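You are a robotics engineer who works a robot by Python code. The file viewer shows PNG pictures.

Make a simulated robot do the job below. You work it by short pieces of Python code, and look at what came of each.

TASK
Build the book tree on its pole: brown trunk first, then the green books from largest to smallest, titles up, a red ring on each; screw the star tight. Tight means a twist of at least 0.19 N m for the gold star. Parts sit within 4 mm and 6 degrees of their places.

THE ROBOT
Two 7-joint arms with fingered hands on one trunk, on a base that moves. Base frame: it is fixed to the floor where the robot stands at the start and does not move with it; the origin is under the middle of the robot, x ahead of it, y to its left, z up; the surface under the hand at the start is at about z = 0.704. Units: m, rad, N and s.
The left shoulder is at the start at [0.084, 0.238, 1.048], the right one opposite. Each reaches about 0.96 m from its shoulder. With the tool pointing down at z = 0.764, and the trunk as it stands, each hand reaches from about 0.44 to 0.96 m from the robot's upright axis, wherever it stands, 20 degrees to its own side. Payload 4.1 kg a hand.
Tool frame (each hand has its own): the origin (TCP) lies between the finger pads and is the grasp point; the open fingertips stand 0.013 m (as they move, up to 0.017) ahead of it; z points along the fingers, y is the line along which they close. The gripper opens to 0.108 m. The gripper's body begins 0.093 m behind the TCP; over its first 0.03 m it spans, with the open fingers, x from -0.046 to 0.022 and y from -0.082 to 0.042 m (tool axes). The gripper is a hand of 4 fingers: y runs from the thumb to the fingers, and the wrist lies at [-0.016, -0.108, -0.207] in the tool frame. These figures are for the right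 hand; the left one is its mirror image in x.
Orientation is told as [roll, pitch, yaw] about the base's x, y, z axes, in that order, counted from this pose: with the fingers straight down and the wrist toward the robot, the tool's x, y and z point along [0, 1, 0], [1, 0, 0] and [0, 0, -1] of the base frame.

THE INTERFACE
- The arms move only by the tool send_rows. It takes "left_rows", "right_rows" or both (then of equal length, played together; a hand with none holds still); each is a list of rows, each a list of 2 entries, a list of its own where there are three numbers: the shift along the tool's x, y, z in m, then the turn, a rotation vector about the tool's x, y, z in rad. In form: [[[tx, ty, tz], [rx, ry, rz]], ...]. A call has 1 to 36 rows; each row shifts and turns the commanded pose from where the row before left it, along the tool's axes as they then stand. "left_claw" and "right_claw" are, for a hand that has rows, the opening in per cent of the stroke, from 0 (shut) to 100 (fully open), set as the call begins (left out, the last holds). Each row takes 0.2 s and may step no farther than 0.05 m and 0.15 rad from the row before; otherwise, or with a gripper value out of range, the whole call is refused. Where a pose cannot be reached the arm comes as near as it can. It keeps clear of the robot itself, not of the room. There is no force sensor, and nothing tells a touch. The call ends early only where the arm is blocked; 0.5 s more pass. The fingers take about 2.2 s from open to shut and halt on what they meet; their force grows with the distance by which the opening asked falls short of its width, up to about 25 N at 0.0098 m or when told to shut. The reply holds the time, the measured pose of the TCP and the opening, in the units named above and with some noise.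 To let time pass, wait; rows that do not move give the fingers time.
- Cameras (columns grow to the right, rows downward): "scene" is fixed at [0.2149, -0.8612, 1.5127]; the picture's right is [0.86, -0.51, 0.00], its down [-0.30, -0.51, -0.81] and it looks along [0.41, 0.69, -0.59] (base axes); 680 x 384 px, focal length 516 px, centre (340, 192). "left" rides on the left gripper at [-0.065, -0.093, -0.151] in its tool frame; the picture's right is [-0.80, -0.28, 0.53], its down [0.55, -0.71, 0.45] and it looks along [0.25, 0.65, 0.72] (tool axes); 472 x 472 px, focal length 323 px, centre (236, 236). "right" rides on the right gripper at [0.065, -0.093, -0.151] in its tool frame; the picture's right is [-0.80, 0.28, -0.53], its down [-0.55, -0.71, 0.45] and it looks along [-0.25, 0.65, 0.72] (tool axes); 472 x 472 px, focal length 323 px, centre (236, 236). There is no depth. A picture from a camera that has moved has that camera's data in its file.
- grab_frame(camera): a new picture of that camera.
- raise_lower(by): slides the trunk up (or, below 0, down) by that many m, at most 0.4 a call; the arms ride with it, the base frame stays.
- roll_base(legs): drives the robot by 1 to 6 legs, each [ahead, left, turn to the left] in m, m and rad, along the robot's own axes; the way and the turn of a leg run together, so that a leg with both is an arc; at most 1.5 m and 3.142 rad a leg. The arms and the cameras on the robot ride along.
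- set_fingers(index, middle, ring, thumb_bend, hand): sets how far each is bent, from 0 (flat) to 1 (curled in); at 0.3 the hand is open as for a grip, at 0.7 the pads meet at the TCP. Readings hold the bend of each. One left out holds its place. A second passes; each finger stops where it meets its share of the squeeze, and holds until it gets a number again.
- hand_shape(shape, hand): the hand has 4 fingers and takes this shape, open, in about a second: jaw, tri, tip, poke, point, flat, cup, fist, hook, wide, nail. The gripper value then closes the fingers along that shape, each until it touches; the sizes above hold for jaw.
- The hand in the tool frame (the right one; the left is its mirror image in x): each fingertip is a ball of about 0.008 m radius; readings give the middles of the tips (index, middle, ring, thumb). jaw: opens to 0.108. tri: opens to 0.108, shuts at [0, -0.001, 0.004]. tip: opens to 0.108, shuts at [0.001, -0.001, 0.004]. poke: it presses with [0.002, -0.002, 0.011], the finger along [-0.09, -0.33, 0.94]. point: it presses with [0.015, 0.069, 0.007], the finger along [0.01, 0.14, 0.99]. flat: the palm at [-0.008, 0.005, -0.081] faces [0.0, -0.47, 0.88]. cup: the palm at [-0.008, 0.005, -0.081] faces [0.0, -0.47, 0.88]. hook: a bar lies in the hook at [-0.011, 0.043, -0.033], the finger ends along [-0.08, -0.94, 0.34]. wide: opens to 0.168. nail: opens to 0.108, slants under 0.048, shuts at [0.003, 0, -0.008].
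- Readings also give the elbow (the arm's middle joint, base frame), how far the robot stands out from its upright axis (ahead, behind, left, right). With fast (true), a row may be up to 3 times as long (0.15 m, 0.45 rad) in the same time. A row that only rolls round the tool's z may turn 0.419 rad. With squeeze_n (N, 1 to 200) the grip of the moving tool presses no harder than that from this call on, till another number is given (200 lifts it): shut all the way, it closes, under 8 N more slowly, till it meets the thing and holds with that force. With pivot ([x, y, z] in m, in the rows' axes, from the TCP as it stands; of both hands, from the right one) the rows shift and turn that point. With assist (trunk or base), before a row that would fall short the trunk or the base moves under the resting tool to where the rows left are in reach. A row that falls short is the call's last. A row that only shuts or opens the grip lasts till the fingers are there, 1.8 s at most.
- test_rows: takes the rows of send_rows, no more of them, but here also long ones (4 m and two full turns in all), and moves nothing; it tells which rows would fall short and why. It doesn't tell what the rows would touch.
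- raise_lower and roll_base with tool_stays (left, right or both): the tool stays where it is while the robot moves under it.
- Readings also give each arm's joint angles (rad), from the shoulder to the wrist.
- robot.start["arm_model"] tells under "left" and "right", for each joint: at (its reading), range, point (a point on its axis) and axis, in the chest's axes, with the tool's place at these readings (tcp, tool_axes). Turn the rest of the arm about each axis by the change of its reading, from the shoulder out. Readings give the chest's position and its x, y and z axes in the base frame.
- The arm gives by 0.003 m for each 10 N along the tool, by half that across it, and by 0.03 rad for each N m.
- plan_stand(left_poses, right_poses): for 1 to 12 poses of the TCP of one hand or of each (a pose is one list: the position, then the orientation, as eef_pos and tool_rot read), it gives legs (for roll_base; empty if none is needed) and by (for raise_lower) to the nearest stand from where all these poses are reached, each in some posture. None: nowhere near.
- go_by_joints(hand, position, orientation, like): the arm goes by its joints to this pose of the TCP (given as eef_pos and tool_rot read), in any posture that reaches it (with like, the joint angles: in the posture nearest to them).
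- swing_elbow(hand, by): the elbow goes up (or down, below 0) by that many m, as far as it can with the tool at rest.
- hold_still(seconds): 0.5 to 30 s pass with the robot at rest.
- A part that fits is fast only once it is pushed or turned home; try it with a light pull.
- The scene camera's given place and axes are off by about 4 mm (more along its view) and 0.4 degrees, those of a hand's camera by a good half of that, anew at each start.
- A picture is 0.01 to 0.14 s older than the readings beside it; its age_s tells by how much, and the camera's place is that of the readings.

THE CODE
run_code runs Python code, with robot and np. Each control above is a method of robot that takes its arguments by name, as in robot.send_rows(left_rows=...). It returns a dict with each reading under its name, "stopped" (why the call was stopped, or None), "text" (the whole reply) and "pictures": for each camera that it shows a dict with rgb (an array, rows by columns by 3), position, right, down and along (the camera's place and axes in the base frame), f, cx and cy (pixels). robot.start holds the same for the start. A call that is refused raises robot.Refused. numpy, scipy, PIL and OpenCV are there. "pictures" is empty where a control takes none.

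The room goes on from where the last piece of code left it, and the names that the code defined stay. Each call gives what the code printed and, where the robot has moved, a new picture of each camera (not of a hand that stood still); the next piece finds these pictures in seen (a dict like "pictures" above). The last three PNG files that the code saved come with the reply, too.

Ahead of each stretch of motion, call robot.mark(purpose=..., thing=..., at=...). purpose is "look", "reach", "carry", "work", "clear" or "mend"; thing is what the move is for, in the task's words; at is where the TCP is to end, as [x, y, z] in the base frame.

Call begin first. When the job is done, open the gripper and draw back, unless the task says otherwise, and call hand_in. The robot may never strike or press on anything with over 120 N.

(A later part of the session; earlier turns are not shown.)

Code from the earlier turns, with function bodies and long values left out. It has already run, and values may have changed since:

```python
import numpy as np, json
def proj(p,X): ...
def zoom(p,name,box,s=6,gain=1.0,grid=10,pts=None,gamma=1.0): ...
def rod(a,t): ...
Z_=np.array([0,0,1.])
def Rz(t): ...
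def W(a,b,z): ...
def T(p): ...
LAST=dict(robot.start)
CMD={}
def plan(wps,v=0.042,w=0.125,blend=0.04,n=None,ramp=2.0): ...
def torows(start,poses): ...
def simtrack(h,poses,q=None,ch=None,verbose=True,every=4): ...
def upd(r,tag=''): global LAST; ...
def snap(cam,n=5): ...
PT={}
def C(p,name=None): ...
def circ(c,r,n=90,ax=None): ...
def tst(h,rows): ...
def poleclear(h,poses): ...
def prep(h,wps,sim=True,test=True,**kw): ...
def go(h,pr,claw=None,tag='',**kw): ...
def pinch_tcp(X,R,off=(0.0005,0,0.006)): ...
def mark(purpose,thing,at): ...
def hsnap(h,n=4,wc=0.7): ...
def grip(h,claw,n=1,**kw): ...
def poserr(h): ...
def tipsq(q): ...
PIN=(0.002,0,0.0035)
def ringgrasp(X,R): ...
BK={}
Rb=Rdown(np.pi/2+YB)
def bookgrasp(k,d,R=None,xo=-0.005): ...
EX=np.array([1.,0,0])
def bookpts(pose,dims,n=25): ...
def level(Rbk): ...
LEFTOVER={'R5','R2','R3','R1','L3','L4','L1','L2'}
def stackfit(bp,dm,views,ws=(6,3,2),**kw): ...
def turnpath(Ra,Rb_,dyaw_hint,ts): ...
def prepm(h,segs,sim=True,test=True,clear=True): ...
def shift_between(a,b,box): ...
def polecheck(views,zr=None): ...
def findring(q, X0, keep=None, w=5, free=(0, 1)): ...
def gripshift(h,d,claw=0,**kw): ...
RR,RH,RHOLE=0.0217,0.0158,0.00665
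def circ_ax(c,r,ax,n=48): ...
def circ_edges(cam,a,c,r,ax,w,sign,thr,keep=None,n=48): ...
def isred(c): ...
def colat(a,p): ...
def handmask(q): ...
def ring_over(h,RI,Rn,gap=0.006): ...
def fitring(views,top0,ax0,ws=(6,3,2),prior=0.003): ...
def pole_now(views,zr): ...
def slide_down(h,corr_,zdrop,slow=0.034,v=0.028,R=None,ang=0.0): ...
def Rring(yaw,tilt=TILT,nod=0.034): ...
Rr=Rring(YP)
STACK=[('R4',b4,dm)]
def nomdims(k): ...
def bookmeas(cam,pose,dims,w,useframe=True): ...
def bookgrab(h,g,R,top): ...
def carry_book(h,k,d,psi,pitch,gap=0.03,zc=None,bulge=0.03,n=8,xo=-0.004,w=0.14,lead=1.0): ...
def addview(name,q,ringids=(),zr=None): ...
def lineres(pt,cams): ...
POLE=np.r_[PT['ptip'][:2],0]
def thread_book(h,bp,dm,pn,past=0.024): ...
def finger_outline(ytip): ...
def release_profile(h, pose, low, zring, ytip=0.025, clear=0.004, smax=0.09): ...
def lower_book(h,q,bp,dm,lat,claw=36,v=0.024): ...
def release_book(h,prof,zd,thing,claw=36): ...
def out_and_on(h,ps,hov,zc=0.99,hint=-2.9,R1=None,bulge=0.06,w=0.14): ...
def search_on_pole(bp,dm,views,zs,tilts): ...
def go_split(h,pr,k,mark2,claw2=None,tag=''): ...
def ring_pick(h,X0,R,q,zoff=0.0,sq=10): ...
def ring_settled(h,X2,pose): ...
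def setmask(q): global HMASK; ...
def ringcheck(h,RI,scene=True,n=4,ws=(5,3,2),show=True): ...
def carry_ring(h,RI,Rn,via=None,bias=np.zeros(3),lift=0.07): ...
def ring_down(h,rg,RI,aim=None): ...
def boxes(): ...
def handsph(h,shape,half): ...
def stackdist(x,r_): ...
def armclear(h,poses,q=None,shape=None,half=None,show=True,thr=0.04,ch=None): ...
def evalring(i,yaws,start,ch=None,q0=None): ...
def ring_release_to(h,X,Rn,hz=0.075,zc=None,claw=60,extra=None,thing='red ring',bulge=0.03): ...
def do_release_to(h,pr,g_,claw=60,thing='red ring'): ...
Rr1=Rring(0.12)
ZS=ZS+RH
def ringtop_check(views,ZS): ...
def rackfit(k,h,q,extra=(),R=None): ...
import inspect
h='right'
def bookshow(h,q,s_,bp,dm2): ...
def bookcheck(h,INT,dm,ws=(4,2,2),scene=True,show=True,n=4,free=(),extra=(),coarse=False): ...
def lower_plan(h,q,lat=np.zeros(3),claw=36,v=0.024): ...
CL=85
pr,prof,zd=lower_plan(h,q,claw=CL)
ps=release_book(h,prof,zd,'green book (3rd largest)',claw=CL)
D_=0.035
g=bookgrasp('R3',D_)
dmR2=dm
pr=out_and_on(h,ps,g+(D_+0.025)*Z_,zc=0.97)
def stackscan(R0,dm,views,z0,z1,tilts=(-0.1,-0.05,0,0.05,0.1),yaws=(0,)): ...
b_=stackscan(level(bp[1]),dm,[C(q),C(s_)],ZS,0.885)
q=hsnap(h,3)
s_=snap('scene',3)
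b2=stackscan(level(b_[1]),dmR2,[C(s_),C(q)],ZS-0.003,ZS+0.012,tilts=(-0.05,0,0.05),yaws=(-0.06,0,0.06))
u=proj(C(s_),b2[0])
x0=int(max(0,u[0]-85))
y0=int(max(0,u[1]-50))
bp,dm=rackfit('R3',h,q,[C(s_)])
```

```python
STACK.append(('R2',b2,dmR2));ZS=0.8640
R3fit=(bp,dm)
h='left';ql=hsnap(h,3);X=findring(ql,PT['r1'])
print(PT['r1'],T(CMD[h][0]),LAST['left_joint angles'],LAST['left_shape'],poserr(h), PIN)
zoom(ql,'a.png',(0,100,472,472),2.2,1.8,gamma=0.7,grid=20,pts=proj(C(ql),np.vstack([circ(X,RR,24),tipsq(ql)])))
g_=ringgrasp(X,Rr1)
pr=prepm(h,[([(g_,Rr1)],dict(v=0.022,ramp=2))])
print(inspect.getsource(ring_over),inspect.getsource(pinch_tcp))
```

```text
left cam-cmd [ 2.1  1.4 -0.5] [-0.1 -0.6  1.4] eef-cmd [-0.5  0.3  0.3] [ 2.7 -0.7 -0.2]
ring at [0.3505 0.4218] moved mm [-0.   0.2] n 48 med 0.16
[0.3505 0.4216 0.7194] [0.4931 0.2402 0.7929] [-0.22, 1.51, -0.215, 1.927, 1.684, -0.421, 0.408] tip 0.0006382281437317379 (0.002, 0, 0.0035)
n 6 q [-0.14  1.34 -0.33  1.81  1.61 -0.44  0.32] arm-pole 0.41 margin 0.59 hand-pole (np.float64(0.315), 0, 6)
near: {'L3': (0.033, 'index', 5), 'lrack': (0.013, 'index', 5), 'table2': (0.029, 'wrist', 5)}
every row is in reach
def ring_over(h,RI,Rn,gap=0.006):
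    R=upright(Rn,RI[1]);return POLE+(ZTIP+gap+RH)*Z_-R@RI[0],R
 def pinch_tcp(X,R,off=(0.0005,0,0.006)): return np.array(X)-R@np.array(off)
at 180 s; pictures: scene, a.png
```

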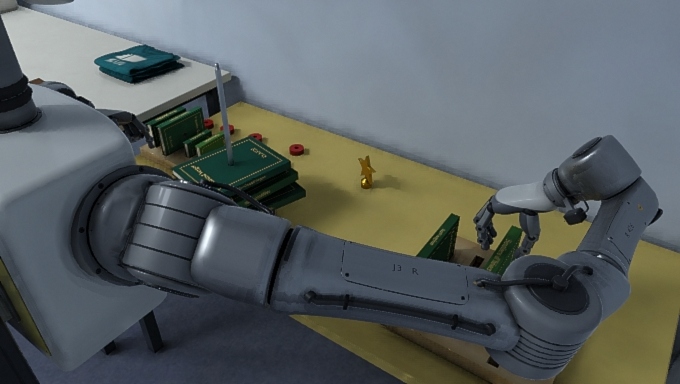

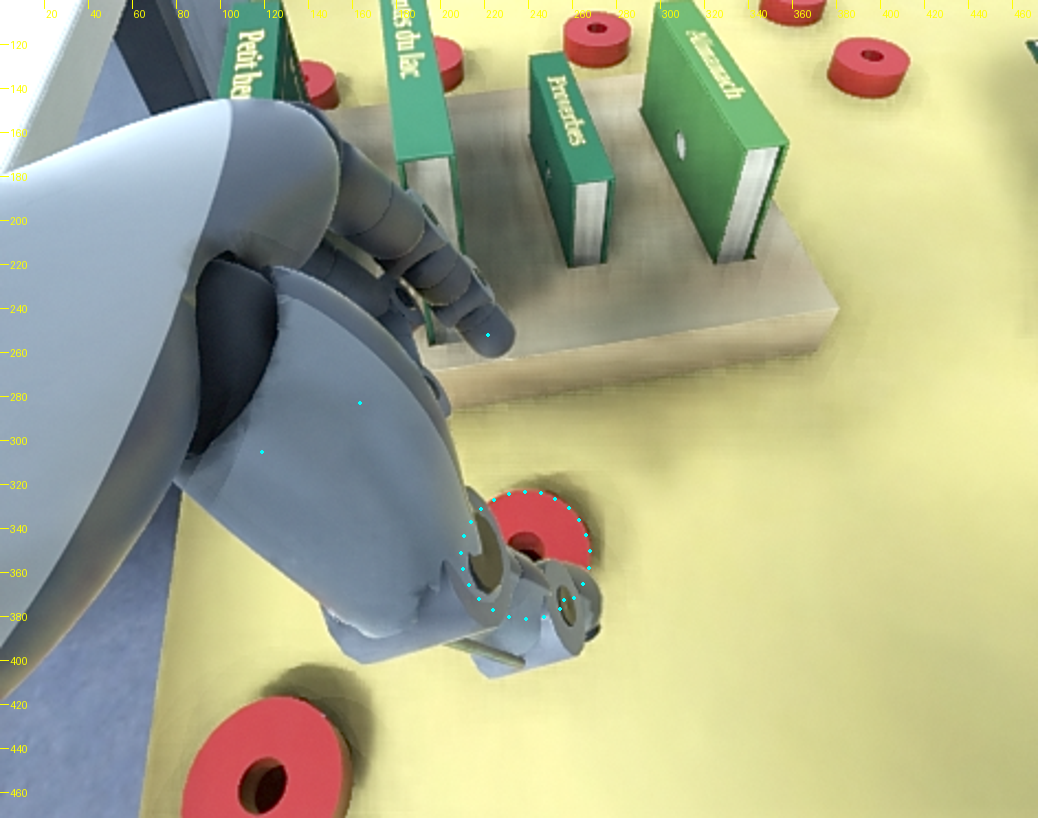

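```python
def ring_pick(h,X0,R,q,zoff=0.0003,sq=10):
    X=findring(q,X0)
    if X is None or np.linalg.norm((X-X0)[:2])>0.004: print('CHECK');return None
    X=(X+np.r_[X0[:2],0.7182])/2;err=q['pose'][0]-CMD[h][0]
    g_=ringgrasp(X,R)-0.7*err+zoff*Z_;mark('reach','red ring',g_)
    go(h,prep(h,[(g_,R)],v=0.022,ramp=2,sim=False,test=False),tag='at ring')
    q2=hsnap(h,2);print('tips z',tipsq(q2)[[0,3],2]);X2=findring(q2,X)
    if poserr(h)>0.004 or X2 is None or np.linalg.norm(X2-X)>0.004: 
        print('CHECK');return None
    r=grip(h,0,n=7,squeeze_n=sq);print(r[h+'_fingertips'][0],r[h+'_fingertips'][3])
    if r[h+'_finger_gap']>0.039:
        r=upd(robot.hold_still(seconds=0.5)) or LAST;print('gap',LAST[h+'_finger_gap'])
    q3=hsnap(h,3);X3=findring(q3,X2,w=7);hp=q3['pose'];RI=(hp[1].T@(X3-hp[0]),hp[1].T@Z_);print('in tool',RI[0])
    zoom(q3,'a.png',(170,230,320,400),4.5,1.8,gamma=0.7,grid=20,pts=proj(C(q3),np.vstack([circ(X3,RR,24),tipsq(q3)])))
    return RI
RI=ring_pick(h,PT['r1'],Rr1,ql)
```

```text
ring at [0.3505 0.4218] moved mm [-0.   0.2] n 48 med 0.16
t 181.6 err [ 1.4 -0.9  1.4] [-2. -2. -0.] gap 0.0669 q [-0.143, 1.344, -0.325, 1.813, 1.611, -0.429, 0.318] elb [0.06 0.35 1.04] chest z 1.1437 ["left joints allow a turn about the tool's z of: [0.0, 0.0]"]
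left cam-cmd [ 1.5 -0.5  0.2] [-0.7 -1.1  0.6] eef-cmd [ 1.4 -0.9  1.4] [-2.  -2.4 -0. ]
tips z [0.7132 0.7154]
ring at [0.3516 0.4215] moved mm [ 1.1 -0.2] n 108 med 0.21
t 184.9 err [ 1.2 -0.7  1.4] [ 3. -1.  1.] gap 0.0355 q [-0.143, 1.346, -0.325, 1.815, 1.609, -0.428, 0.321] elb [0.06 0.35 1.04] chest z 1.1437 ["left joints allow a turn about the tool's z of: [0.0, 0.0]"]
[-0.001, 0.0215, 0.004] [0.0027, -0.0313, 0.0034]
left cam-cmd [ 1.2 -0.3  0.2] [ 0.2 -0.8  1.3] eef-cmd [ 1.2 -0.7  1.4] [ 2.7 -0.7  0.8]
ring at [0.3479 0.4197] moved mm [-3.7 -1.8] n 74 med 0.18
in tool [ 0.0008 -0.0033  0.0005]
at 185 s; pictures: scene, left, a.png
```

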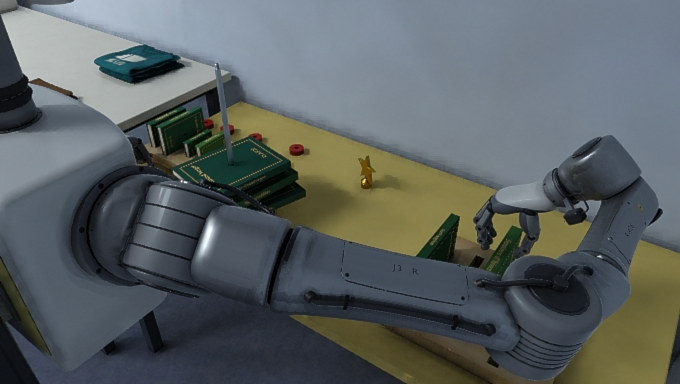

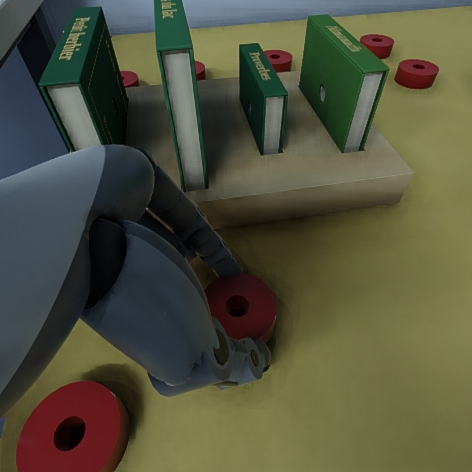

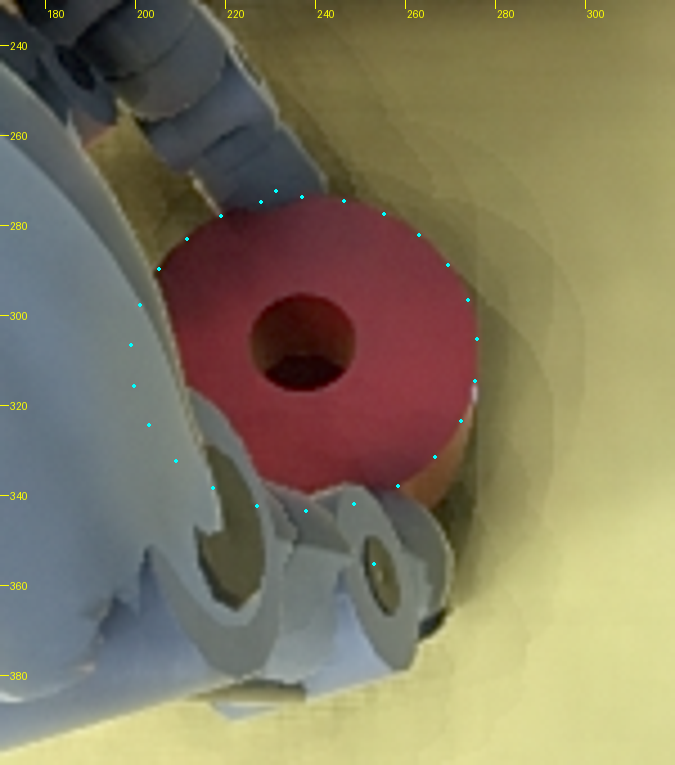

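```python
def carry_ring_plan(h,RI,Rn,via=None,bias=np.zeros(3),lift=0.07,verbose=False,gap=0.006):
    tg=ring_over(h,RI,Rn,gap);tg=(tg[0]-bias,tg[1]);p0,R=CMD[h]
    pre=[(p0+z*Z_,R) for z in(0.003,0.010,0.024)]
    last=via[-1][0] if via else p0;d=(last-tg[0])*[1,1,0];u=d/np.linalg.norm(d)
    wps=[(p0+lift*Z_,R)]+(via or [])+[(tg[0]+0.13*u-0.005*Z_,tg[1]),(tg[0]+0.04*u+0.022*Z_,tg[1]),(tg[0]+0.008*Z_,tg[1]),tg]
    P_=plan([pre[-1]]+wps,v=0.04,blend=0.024,ramp=2.5);poses=pre+P_;rows=torows(CMD[h],poses)
    q,w,m=simtrack(h,poses,verbose=verbose,every=2);print('n',len(rows),'q',q.round(2),'margin %.2f'%m,'arm-pole %.2f'%w,'hand-pole',poleclear(h,poses));armclear(h,poses)
    tx=tst(h,rows)['text'].split('\n')[0];print(tx)
    return poses,rows
pr=carry_ring_plan(h,RI,Rr,verbose=True)
print([ (round(j['range'][0],2),round(j['range'][1],2)) for j in robot.start['arm_model']['left']['joints']] if 'joints' in robot.start['arm_model']['left'] else robot.start['arm_model']['left'].keys())
```

```text
0 tcp [0.49 0.24 0.72] [-0.14  1.35 -0.32  1.82  1.61 -0.43  0.33] e0.000 elb [0.07 0.35 1.05] wr [0.38 0.35 0.89] pole 0.41
2 tcp [0.49 0.24 0.74] [-0.16  1.4  -0.29  1.86  1.62 -0.43  0.36] e0.000 elb [0.07 0.35 1.06] wr [0.38 0.35 0.91] pole 0.41
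4 tcp [0.49 0.24 0.78] [-0.2   1.48 -0.23  1.91  1.66 -0.44  0.4 ] e0.000 elb [0.06 0.36 1.09] wr [0.38 0.35 0.95] pole 0.41
6 tcp [0.5  0.2  0.85] [-0.2   1.57 -0.1   2.    1.82 -0.55  0.33] e0.000 elb [0.07 0.36 1.13] wr [0.4  0.33 1.02] pole 0.39
8 tcp [0.5  0.16 0.91] [-0.12  1.61 -0.01  2.05  1.94 -0.71  0.28] e0.000 elb [0.09 0.36 1.15] wr [0.42 0.3  1.08] pole 0.36
10 tcp [0.5  0.12 0.98] [ 0.08  1.61 -0.01  2.07  2.04 -0.9   0.27] e0.000 elb [0.11 0.36 1.16] wr [0.44 0.27 1.15] pole 0.34
12 tcp [0.5  0.08 1.05] [ 0.38  1.56 -0.07  2.05  2.1  -1.11  0.3 ] e0.000 elb [0.15 0.35 1.15] wr [0.47 0.24 1.22] pole 0.33
14 tcp [0.51 0.04 1.11] [ 0.69  1.46 -0.16  2.    2.15 -1.32  0.35] e0.000 elb [0.21 0.34 1.15] wr [0.5  0.2  1.28] pole 0.33
16 tcp [ 0.51 -0.02  1.14] [ 0.91  1.35 -0.27  2.05  2.08 -1.34  0.54] e0.000 elb [0.26 0.32 1.15] wr [0.51 0.14 1.31] pole 0.30
18 tcp [ 0.52 -0.09  1.14] [ 1.02  1.25 -0.38  2.12  1.96 -1.29  0.69] e0.000 elb [0.3  0.29 1.15] wr [0.51 0.07 1.31] pole 0.25
19 tcp [ 0.52 -0.09  1.13] [ 1.01  1.24 -0.4   2.14  1.94 -1.27  0.7 ] e0.000 elb [0.3  0.29 1.14] wr [0.51 0.07 1.3 ] pole 0.24
n 20 q [ 1.01  1.24 -0.4   2.14  1.94 -1.27  0.7 ] margin 0.38 arm-pole 0.24 hand-pole (np.float64(0.028), 19, 6)
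near: {'table2': (0.032, 'wrist', 0), 'lrack': (0.025, 'index', 0), 'L3': (0.039, 'index', 4), 'pole': (0.015, 'ttip', 19)}
every row is in reach
dict_keys(['at', 'range', 'point', 'axis', 'slides', 'tcp', 'tool_axes'])
at 185 s; pictures: scene
```

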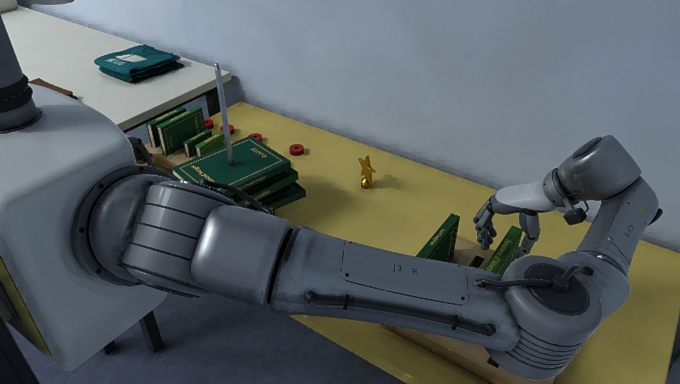

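```python
mark('carry','red ring',np.r_[pr[0][-1][0][:2],ZS+RH])
r=go(h,pr,tag='ring over')
rg,RI,q,s_=ringcheck(h,RI)
```

```text
t 190.2 err [-0.5 -0.2 -0.8] [1. 0. 2.] gap 0.0365 q [1.0, 1.246, -0.389, 2.152, 1.934, -1.264, 0.705] elb [0.3  0.29 1.14] chest z 1.1436 ["left joints allow a turn about the tool's z of: [2.094, -2.967]"]
left cam-cmd [2.3 2.  0.1] [ 1.6 -2.5  3.6] eef-cmd [-0.5 -0.2 -0.8] [1.2 0.1 1.8]
ring fit n [66, 48, 17, 58] med 0.10
bottom hole - pole mm [0.3 1.1] z 1.1148 tilt [0.3 0.9] in tool [ 0.0003 -0.0044 -0.0013] [-0.515 -0.037 -0.856]
at 190 s; pictures: scene, left, a.png, b.png
```

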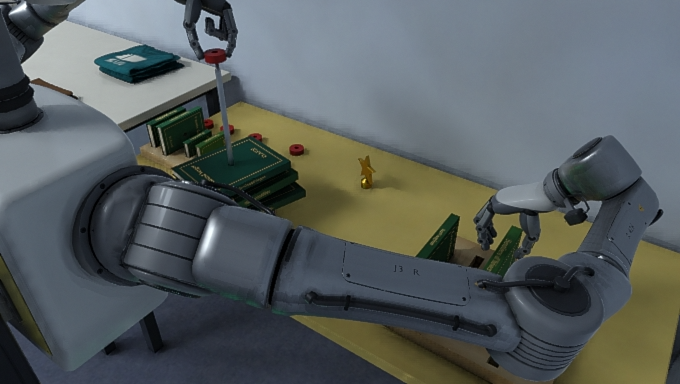

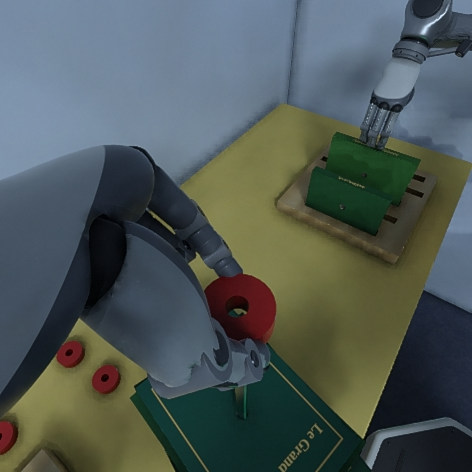

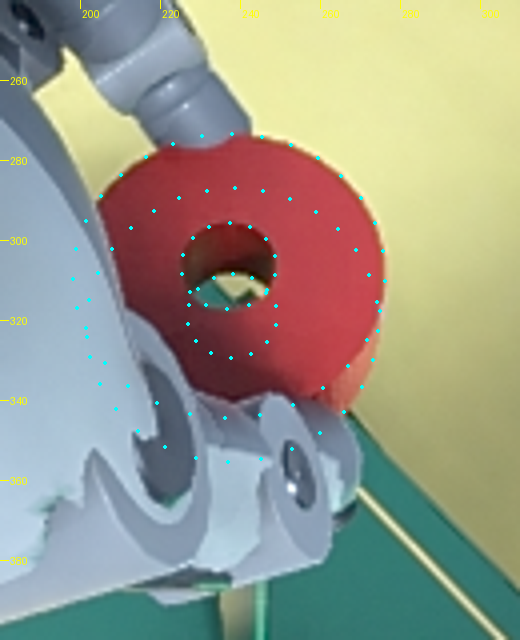

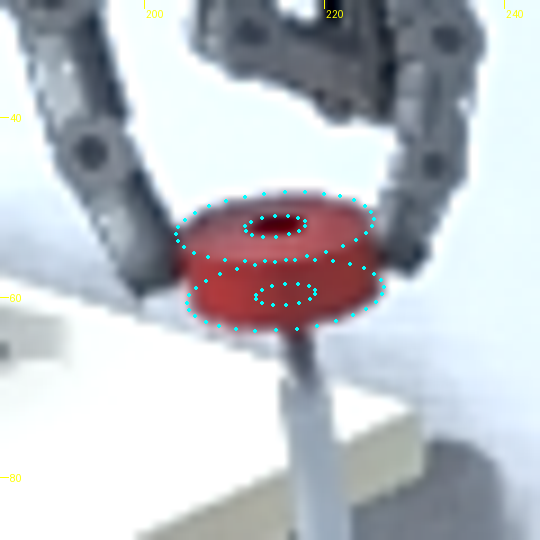

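```python
rg,RI,q,s_=ring_down(h,rg,RI)
for yaw in (0.3,0.9,1.2,1.45,1.57):
    print(yaw);
    try: pr,g_=ring_release_to(h,PT['r0'],Rring(yaw),bulge=0.03)
    except AssertionError as e: print(e)
evalring(0,(0.3,0.9,1.2,1.45,1.57),CMD[h])
```

```text
near: {'pole': (0.008, 'ttip', 16), 'stack': (0.004, 'ttip', 16)}
t 194.1 err [-1.5  0.6  0.5] [1. 3. 1.] gap 0.0368 q [0.579, 1.124, -0.614, 2.194, 1.518, -0.972, 0.503] elb [0.25 0.3  1.02] chest z 1.1432 ["left joints allow a turn about the tool's z of: [3.316, -2.443]"]
left cam-cmd [ 1.1  0.3 -1.2] [-1.   3.5  1.1] eef-cmd [-1.5  0.6  0.5] [0.9 3.3 0.9]
ring fit n [63, 37, 0] med 0.10
bottom hole - pole mm [-1.1  0.6] z 0.8676 tilt [0.3 1. ] in tool [-0.0002 -0.005  -0.0028] [-0.516 -0.042 -0.856]
0.3
n 16 q [-0.58  1.56  0.07  1.85  1.94 -0.34  0.24] arm-pole 0.14 margin 0.34 hand-pole (np.float64(0.019), 0, 6)
near: {'pole': (0.008, 'ttip', 0), 'stack': (0.014, 'itip', 0), 'table2': (0.014, 'curl', 15)}
every row is in reach
0.9
n 19 q [-0.59  1.14  0.15  2.08  0.51 -0.71  1.64] arm-pole 0.14 margin 0.22 hand-pole (np.float64(0.019), 0, 6)
near: {'pole': (0.008, 'ttip', 0), 'stack': (0.013, 'ttip', 0), 'table2': (0.018, 'curl', 18)}
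every row is in reach
1.2
n 20 q [-0.51  1.05  0.09  2.15  0.27 -1.01  1.96] arm-pole 0.14 margin 0.15 hand-pole (np.float64(0.019), 0, 6)
near: {'pole': (0.008, 'ttip', 0), 'stack': (0.014, 'itip', 0), 'table2': (0.026, 'curl', 19)}
every row is in reach
1.45
n 22 q [-0.42  1.04 -0.01  2.19  0.15 -1.27  2.2 ] arm-pole 0.14 margin 0.10 hand-pole (np.float64(0.019), 0, 6)
near: {'pole': (0.008, 'ttip', 0), 'stack': (0.013, 'itip', 0), 'table2': (0.028, 'index', 21)}
every row is in reach
1.57
n 23 q [-0.37  1.04 -0.06  2.19  0.13 -1.4   2.31] arm-pole 0.14 margin 0.07 hand-pole (np.float64(0.019), 0, 6)
near: {'pole': (0.008, 'ttip', 0), 'stack': (0.013, 'ttip', 0), 'table2': (0.028, 'index', 22)}
every row is in reach
ring 0 yaw 0.3 [-0.37  1.42 -0.17  1.74  1.87 -0.33  0.16] m 0.34 err 0.000 near: {'table2': (-0.017, 'palm', 0), 'cloth': (0.018, 'wrist', 0)}
ring 0 yaw 0.9 [-0.49  0.98  0.03  1.94  0.42 -0.65  1.54] m 0.23 err 0.000 near: {'table2': (-0.017, 'palm', 0)}
ring 0 yaw 1.2 [-0.44  0.88  0.01  2.    0.14 -0.92  1.87] m 0.18 err 0.000 near: {'table2': (-0.002, 'palm', 0)}
ring 0 yaw 1.45 [-0.38  0.84 -0.06  2.02  0.   -1.16  2.12] m 0.13 err 0.000 near: {'table2': (0.015, 'palm', 0)}
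ring 0 yaw 1.57 [-0.34  0.84 -0.1   2.03 -0.04 -1.28  2.23] m 0.11 err 0.000 near: {'table2': (0.017, 'index', 0)}
at 194 s; pictures: scene, left, a.png
```

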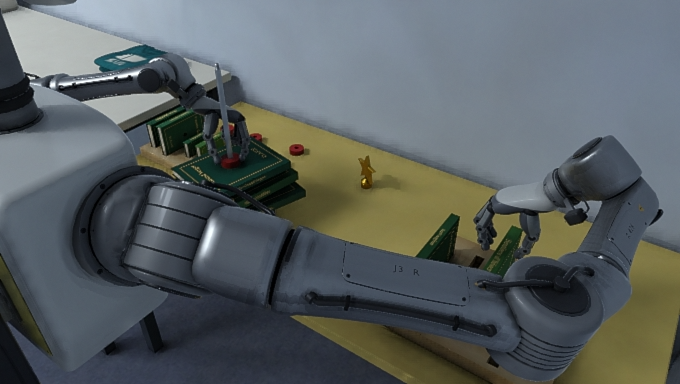

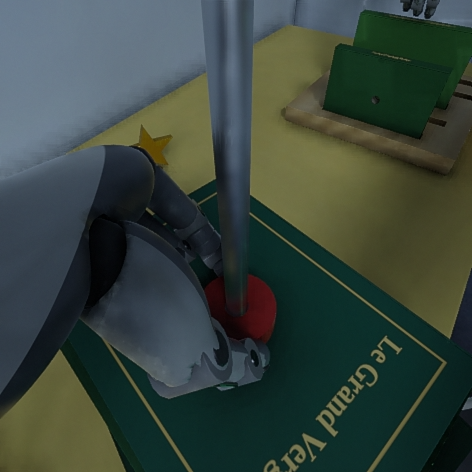

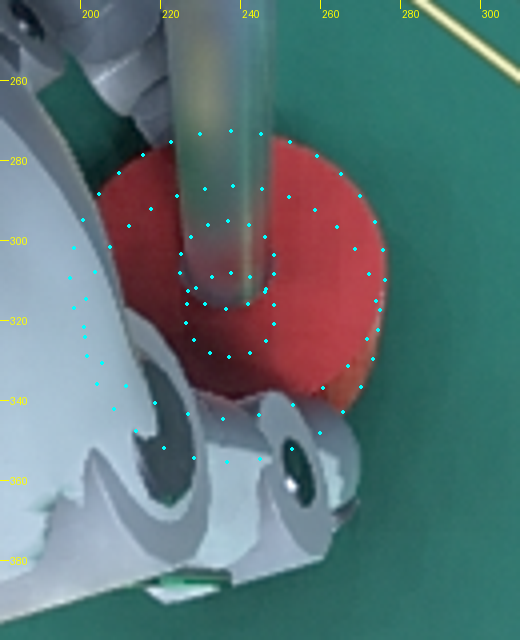

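```python
for bul in(0.06,0.09):
    pr,g_=ring_release_to(h,PT['r0'],Rring(1.52),bulge=bul)
q_,w_,m_=simtrack(h,pr[0],verbose=True,every=2)
print(robot.start['arm_model']['left']['range'])
```

```text
n 23 q [-0.39  1.05 -0.05  2.19  0.14 -1.34  2.28] arm-pole 0.14 margin 0.14 hand-pole (np.float64(0.019), 0, 6)
near: {'pole': (0.008, 'ttip', 0), 'stack': (0.013, 'ttip', 0), 'table2': (0.028, 'index', 22)}
every row is in reach
n 23 q [-0.4   1.07 -0.05  2.19  0.14 -1.34  2.3 ] arm-pole 0.14 margin 0.20 hand-pole (np.float64(0.019), 0, 6)
near: {'pole': (0.008, 'ttip', 0), 'stack': (0.014, 'itip', 0), 'table2': (0.028, 'index', 22)}
every row is in reach
0 tcp [ 0.52 -0.09  0.89] [ 0.6   1.13 -0.6   2.17  1.56 -0.99  0.49] e0.000 elb [0.26 0.29 1.02] wr [0.51 0.07 1.06] pole 0.14
2 tcp [ 0.54 -0.06  0.94] [ 0.66  1.2  -0.52  2.12  1.69 -1.04  0.47] e0.000 elb [0.26 0.3  1.06] wr [0.53 0.1  1.11] pole 0.16
4 tcp [ 0.55 -0.02  0.94] [ 0.54  1.31 -0.48  2.19  1.54 -0.92  0.7 ] e0.000 elb [0.22 0.33 1.07] wr [0.5  0.13 1.11] pole 0.20
6 tcp [0.55 0.02 0.94] [ 0.41  1.4  -0.44  2.25  1.33 -0.82  0.98] e0.000 elb [0.18 0.34 1.09] wr [0.46 0.15 1.11] pole 0.23
8 tcp [0.55 0.06 0.94] [ 0.27  1.45 -0.38  2.29  1.09 -0.81  1.29] e0.000 elb [0.15 0.35 1.1 ] wr [0.44 0.17 1.11] pole 0.25
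10 tcp [0.56 0.09 0.93] [ 0.15  1.44 -0.3   2.31  0.87 -0.88  1.57] e0.000 elb [0.13 0.35 1.09] wr [0.42 0.17 1.1 ] pole 0.26
12 tcp [0.56 0.13 0.93] [ 0.08  1.41 -0.25  2.31  0.71 -1.01  1.79] e0.000 elb [0.12 0.35 1.07] wr [0.41 0.17 1.1 ] pole 0.27
14 tcp [0.56 0.17 0.93] [ 0.07  1.37 -0.24  2.3   0.6  -1.18  1.98] e0.000 elb [0.11 0.35 1.06] wr [0.4  0.17 1.1 ] pole 0.27
16 tcp [0.54 0.21 0.9 ] [-0.05  1.32 -0.19  2.3   0.47 -1.28  2.13] e0.000 elb [0.09 0.35 1.04] wr [0.39 0.18 1.07] pole 0.29
18 tcp [0.5  0.26 0.86] [-0.23  1.25 -0.13  2.28  0.32 -1.31  2.22] e0.000 elb [0.04 0.34 1.01] wr [0.35 0.2  1.03] pole 0.32
20 tcp [0.46 0.3  0.81] [-0.35  1.14 -0.08  2.23  0.2  -1.33  2.29] e0.000 elb [0.   0.32 0.98] wr [0.32 0.22 0.98] pole 0.35
22 tcp [0.44 0.32 0.79] [-0.4   1.07 -0.05  2.19  0.14 -1.34  2.3 ] e0.000 elb [-0.02  0.31  0.96] wr [0.31 0.23 0.96] pole 0.36
[[-1.15192, 2.96706], [-0.40143, 2.56563], [-2.56563, 2.56563], [0.03491, 2.51327], [-2.86234, 2.86234], [-2.00713, 2.00713], [-3.00197, 3.00197]]
at 194 s; pictures: scene
```

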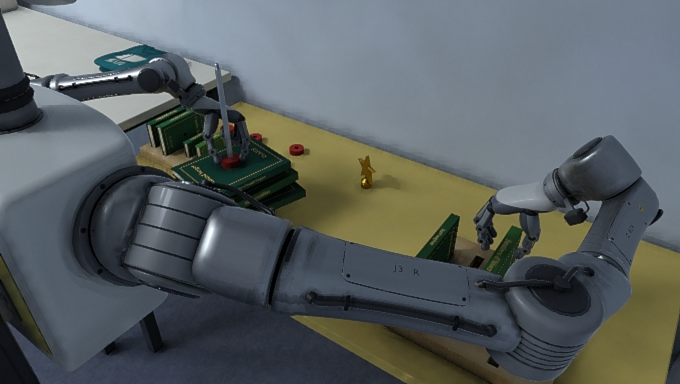

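```python
Rr0=Rring(1.52)
pr,g_=ring_release_to(h,PT['r0'],Rr0,bulge=0.06)
r=do_release_to(h,pr,g_);ZS+=RH
ql=hsnap(h,3);s_=snap('scene',3);ringtop_check([C(s_)],ZS);X=findring(ql,PT['r0'])
zoom(ql,'a.png',(0,0,472,472),2,1.8,gamma=0.7,grid=20,pts=proj(C(ql),np.vstack([circ(X,RR,24),tipsq(ql),[W(a,0.397,0.802) for a in np.arange(0.3,0.8,0.02)]])))
print(ZS)
```

```text
n 23 q [-0.39  1.05 -0.05  2.19  0.14 -1.34  2.28] arm-pole 0.14 margin 0.14 hand-pole (np.float64(0.019), 0, 6)
near: {'pole': (0.008, 'ttip', 0), 'stack': (0.013, 'ttip', 0), 'table2': (0.028, 'index', 22)}
every row is in reach
t 195.8 err [-1.4  0.7  0.8] [1. 3. 1.] gap 0.0665 q [0.581, 1.126, -0.614, 2.196, 1.518, -0.972, 0.503] elb [0.25 0.3  1.02] chest z 1.1432 ["left joints allow a turn about the tool's z of: [3.316, -2.443]"]
t 200.9 err [-1.4  0.7  1. ] [-5.  0. -1.] gap 0.0659 q [-0.415, 1.105, -0.072, 2.192, 0.143, -1.316, 2.346] elb [-0.02  0.31  0.98] chest z 1.1432 ["left joints allow a turn about the tool's z of: [6.283, -1.047]"]
left cam-cmd [-1.1  2.8 -0. ] [-2.6 -1.5 -2.3] eef-cmd [-1.4  0.7  1. ] [-5.4  0.  -1.2]
ring at [0.2686 0.4769] moved mm [0.1 0.5] n 49 med 0.07
0.8798
at 201 s; pictures: scene, left, c.png, a.png
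```

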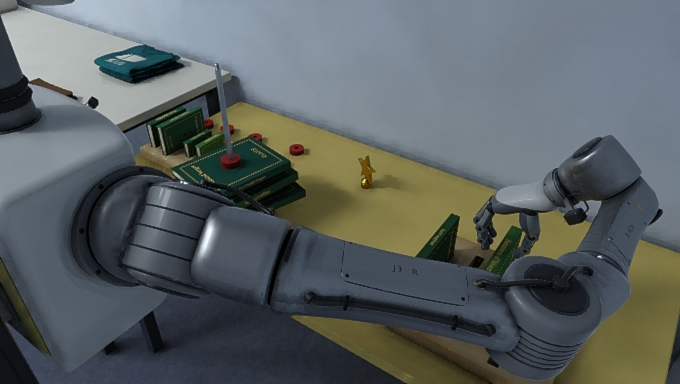

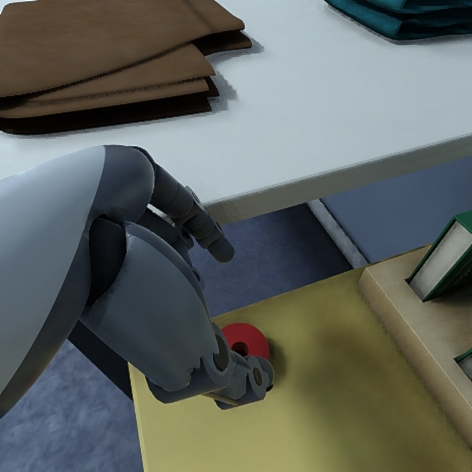

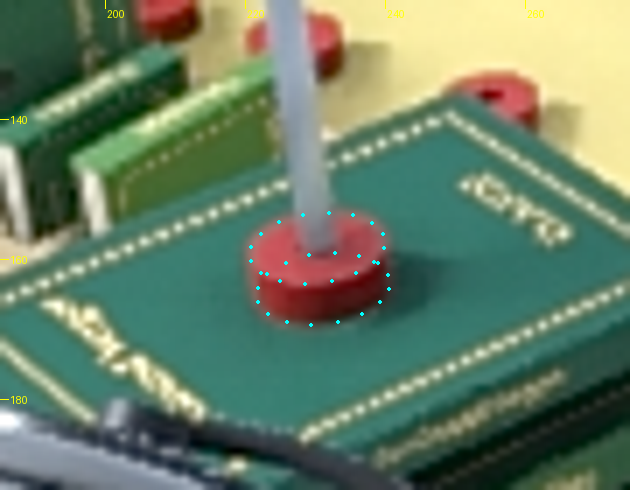

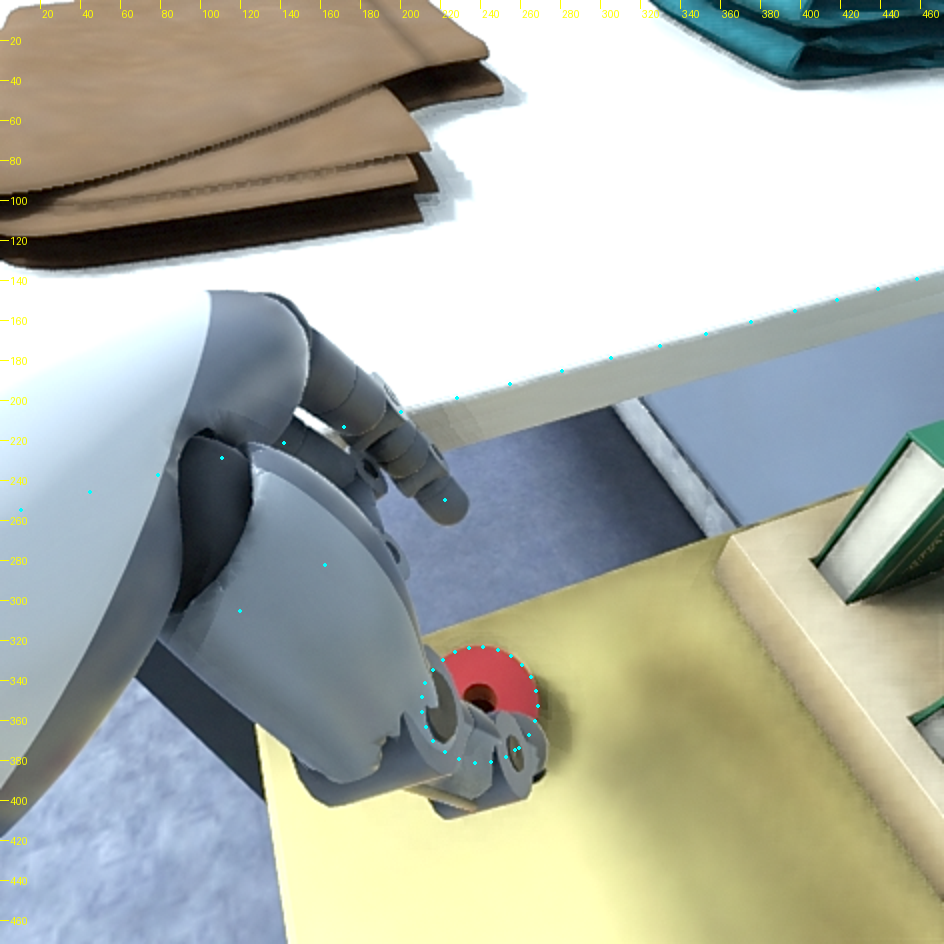

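```python
h='right';q=hsnap(h,3);bp,dm=rackfit('R3',h,q,[C(s_)])
assert np.linalg.norm(bp[0]-R3fit[0][0])<0.003
BK['R3']['c'][1]=-0.7088;BK['R3']['top']=0.858;BK['R3']['W']=0.145;BK['R3']['th']=0.0222
dm=(0.1952,0.145,0.0222,(0.0133,0.0135))
D_=0.036;g=bookgrasp('R3',D_)
mark('reach','green book (4th largest)',g)
bookgrab(h,g,Rb,BK['R3']['top'])
LEFTOVER.discard('R3')
pr,INT=carry_book(h,'R3',D_,np.pi-0.25,0.09,lead=0.9)
```

```text
right cam-cmd [-1.1 -3.7  3.1] [-4.3  2.6 -0.5] eef-cmd [-1.6 -2.7  0.3] [-2.2  2.3 -1.8]
fit: n [176, 85] med 0.19 dims [0.1952 0.1464 0.0214 0.0133 0.0139]
centre [ 0.5872 -0.7089  0.786 ] was [ 0.588  -0.7097  0.7838] top z 0.8592 rot [-0.1 -0.  -0.1]
t 202.1 err [-0.9 -2.1  0.1] [-2.  2. -2.] gap 0.041 q [0.7, 1.208, -0.698, 1.112, -1.115, 1.504, 1.477] elb [ 0.26 -0.83  1.06] chest z 1.1432 ["right joints allow a turn about the tool's z of: [1.222, -4.712]"]
t 203.8 err [-2.7 -0.4 -1.7] [-4.  1. -2.] gap 0.041 q [0.67, 1.176, -0.712, 1.087, -1.129, 1.47, 1.44] elb [ 0.26 -0.82  1.04] chest z 1.1432 ["right joints allow a turn about the tool's z of: [1.222, -4.712]"]
t 205.5 err [-2.8  0.  -1.6] [-3.  1.  2.] gap 0.0169 q [0.67, 1.176, -0.712, 1.087, -1.129, 1.47, 1.438] elb [ 0.27 -0.82  1.05] chest z 1.1432 ["right joints allow a turn about the tool's z of: [1.222, -4.712]"]
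[[0.0087, 0.015, 0.0044], [-0.0106, 0.0158, 0.0041], [-0.0283, 0.0154, 0.0011], [0.0002, -0.0183, 0.0029]]
n 32 q [ 1.4   0.78 -0.99  1.96 -1.64  0.79  0.18] arm-pole 0.28 margin 0.23 hand-pole (np.float64(0.017), 31, 7)
near: {'pole': (0.016, 'ftip', 31)}
0 [ 0.49  -0.721  0.723] [ 0.686 -0.697  0.868]
4 [ 0.489 -0.721  0.861] [ 0.688 -0.682  1.008]
8 [ 0.489 -0.71   0.901] [ 0.696 -0.551  1.047]
12 [ 0.5  -0.66  0.95] [ 0.694 -0.439  1.081]
16 [ 0.521 -0.561  1.002] [ 0.664 -0.355  1.109]
20 [ 0.465 -0.479  1.054] [ 0.675 -0.241  1.131]
24 [ 0.409 -0.383  1.107] [ 0.654 -0.146  1.148]
28 [ 0.386 -0.249  1.137] [ 0.612 -0.06   1.172]
32 last [ 0.402 -0.185  1.124] [0.628 0.005 1.159]
every row is in reach
at 206 s; pictures: scene, right, a.png
```

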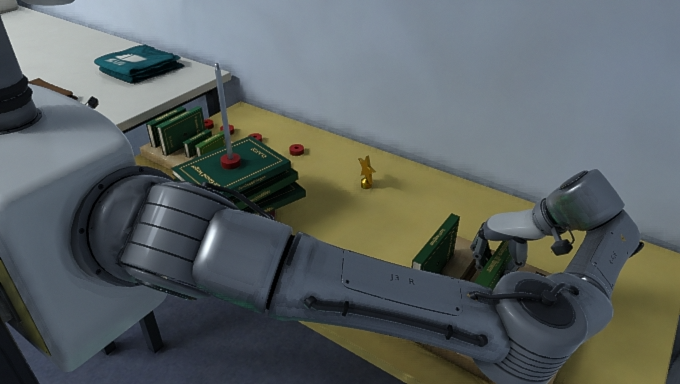

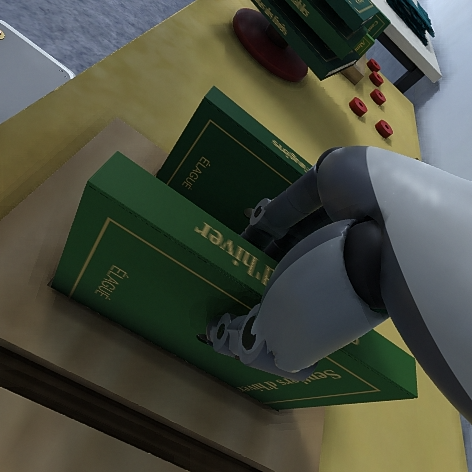

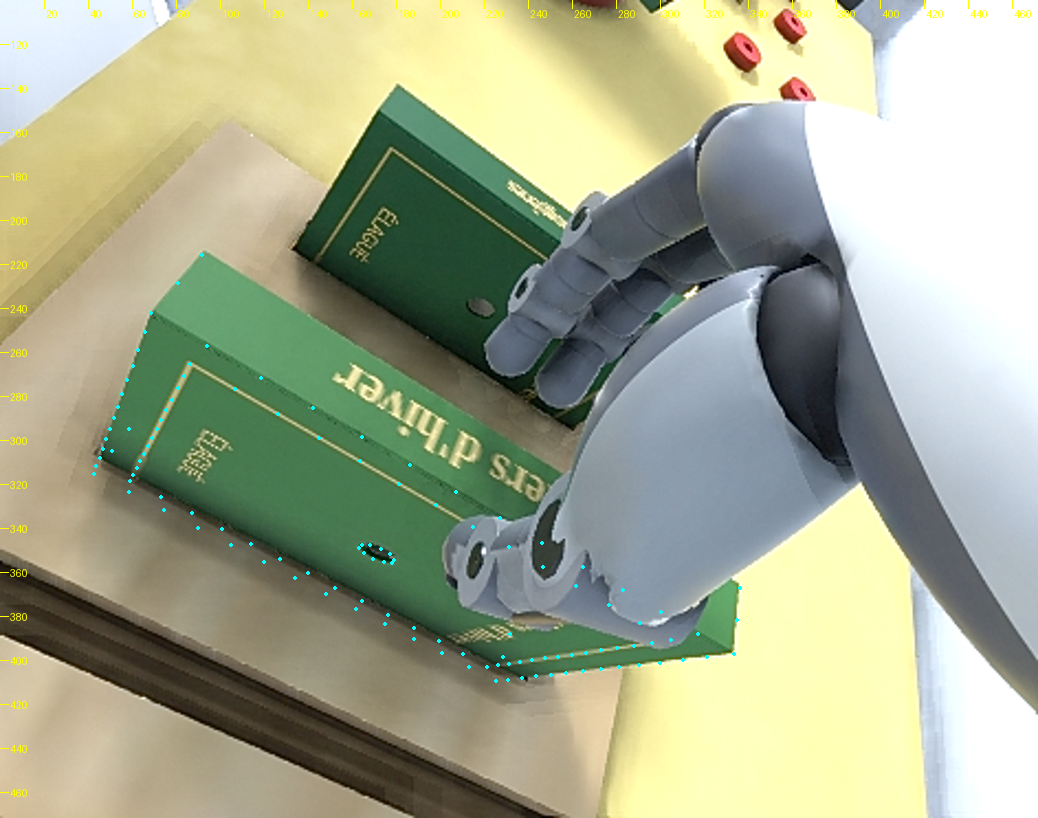

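```python
mark('carry','green book (4th largest)',pr[0][-1][0])
r=go(h,pr,tag='book over')
bp,INT,dm,q,s_=bookcheck(h,INT,dm,ws=(3,2,2),free=(0,1,2,3,4),coarse=True)
```

```text
t 213.2 err [-1.   0.7  0.4] [-5. -1. -0.] gap 0.0157 q [1.286, 0.707, -0.833, 1.972, -1.714, 0.941, 0.171] elb [ 0.44 -0.65  1.12] chest z 1.1438 ["right joints allow a turn about the tool's z of: [4.014, -1.222]"]
right cam-cmd [-0.9 -1.1  0.4] [-6.3 -1.6 -1.2] eef-cmd [-1.   0.7  0.4] [-5.1 -1.2 -0.2]
fit: n [157, 270] med 0.29 dims [0.1952 0.145  0.0222 0.0133 0.0135]
fit: n [156, 270] med 0.29 dims [0.1952 0.145  0.0222 0.0133 0.0135]
fit: n [156, 270] med 0.29 dims [0.1952 0.145  0.0222 0.0133 0.0135]
fit: n [156, 268] med 0.28 dims [0.1952 0.145  0.0222 0.0133 0.0135]
fit: n [156, 270] med 0.29 dims [0.1952 0.145  0.0222 0.0133 0.0135]
fit: n [156, 268] med 0.19 dims [0.196  0.1446 0.0231 0.0134 0.0131]
bottom hole - pole (table axes) mm [-3.7  1.5] z 1.1292 tilt deg [ 1.4 -1. ] in tool [-0.007  0.001  0.036] [-4.2 -0.9  1.6]
at 213 s; pictures: scene, right, b.png, a.png
```

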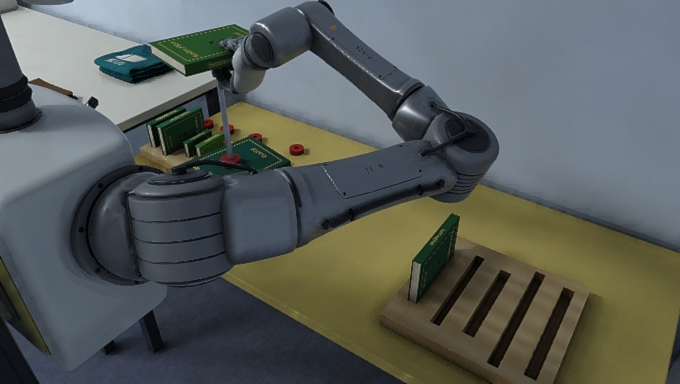

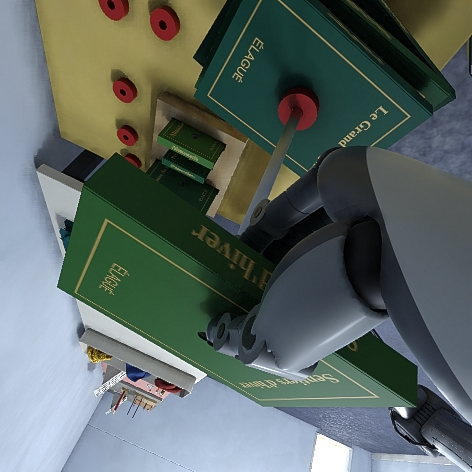

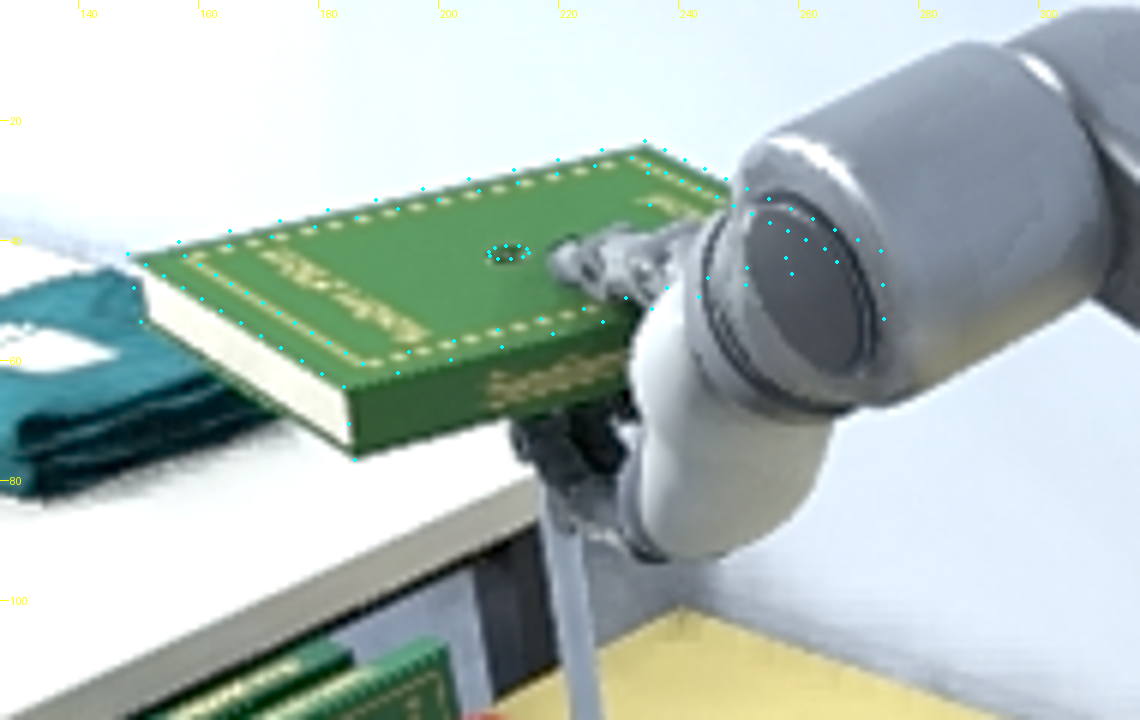

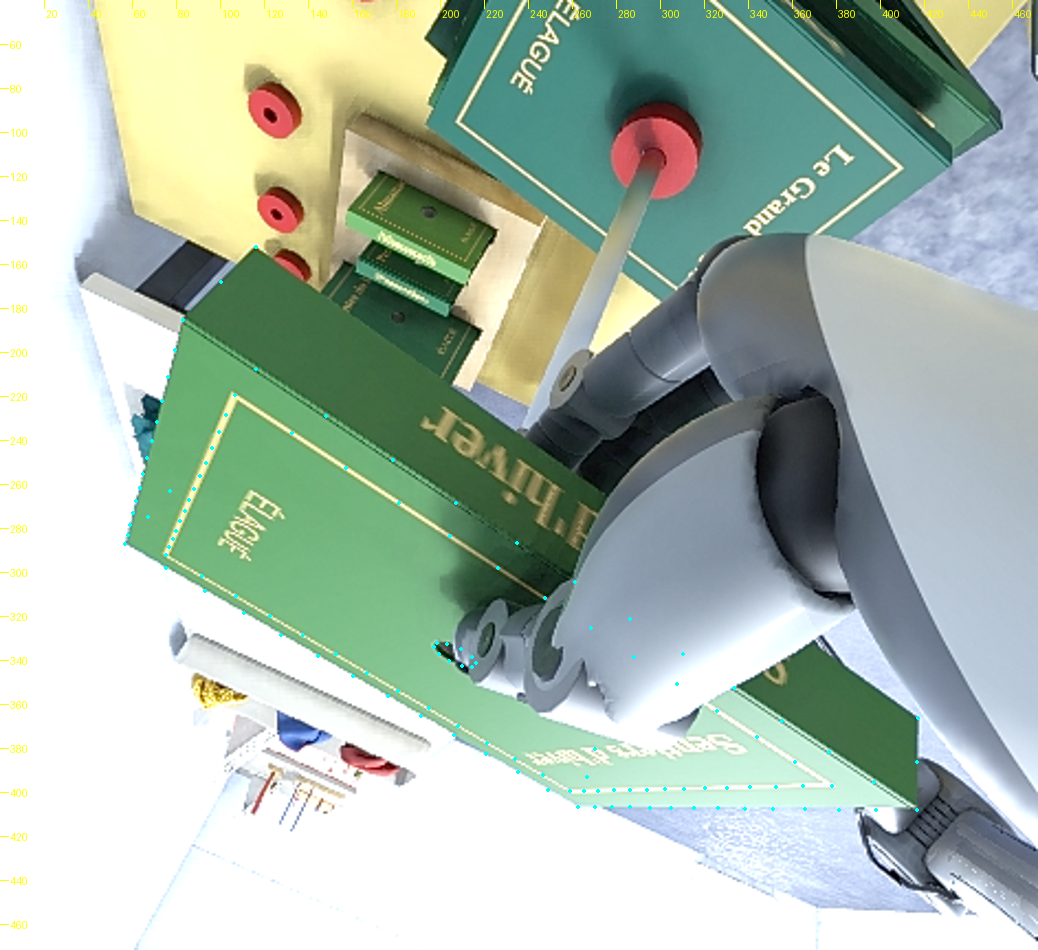

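```python
r=thread_book(h,bp,dm,POLE,past=0.027)
bp,INT,dm,q,s_=bookcheck(h,INT,dm,n=3)
CL=85;pr,prof,zd=lower_plan(h,q,claw=CL)
```

```text
t 215.5 err [-0.2 -0.6 -1.1] [-4.  5.  2.] gap 0.0157 q [1.213, 0.703, -0.876, 1.986, -1.789, 0.901, 0.134] elb [ 0.44 -0.65  1.09] chest z 1.1438 ["right joints allow a turn about the tool's z of: [4.189, -1.047]"]
right cam-cmd [ 1.1 -2.7 -0.6] [-3.   3.6 -0.7] eef-cmd [-0.2 -0.6 -1.1] [-4.   4.5  1.7]
fit: n [152, 253] med 0.14 dims [0.196  0.1446 0.0231 0.0134 0.0131]
bottom hole - pole (table axes) mm [ 0.2 -1.3] z 1.0825 tilt deg [ 0.6 -0.2] in tool [-0.0072  0.0011  0.036 ] [-4.3 -1.1  2. ]
n 9 q [ 1.    0.66 -1.03  1.93 -1.97  0.71  0.01] arm-pole 0.25 margin 0.54 hand-pole (np.float64(0.019), 8, 7)
near: {'pole': (0.015, 'ftip', 0), 'stack': (0.018, 'finger', 8)}
every row is in reach
dz -0.1436; fingertip tops over ring [ 0.024  0.024  0.023  0.021  0.019  0.014  0.006 -0.002 -0.002 -0.002]
at 215 s; pictures: scene, right, b.png, a.png
```

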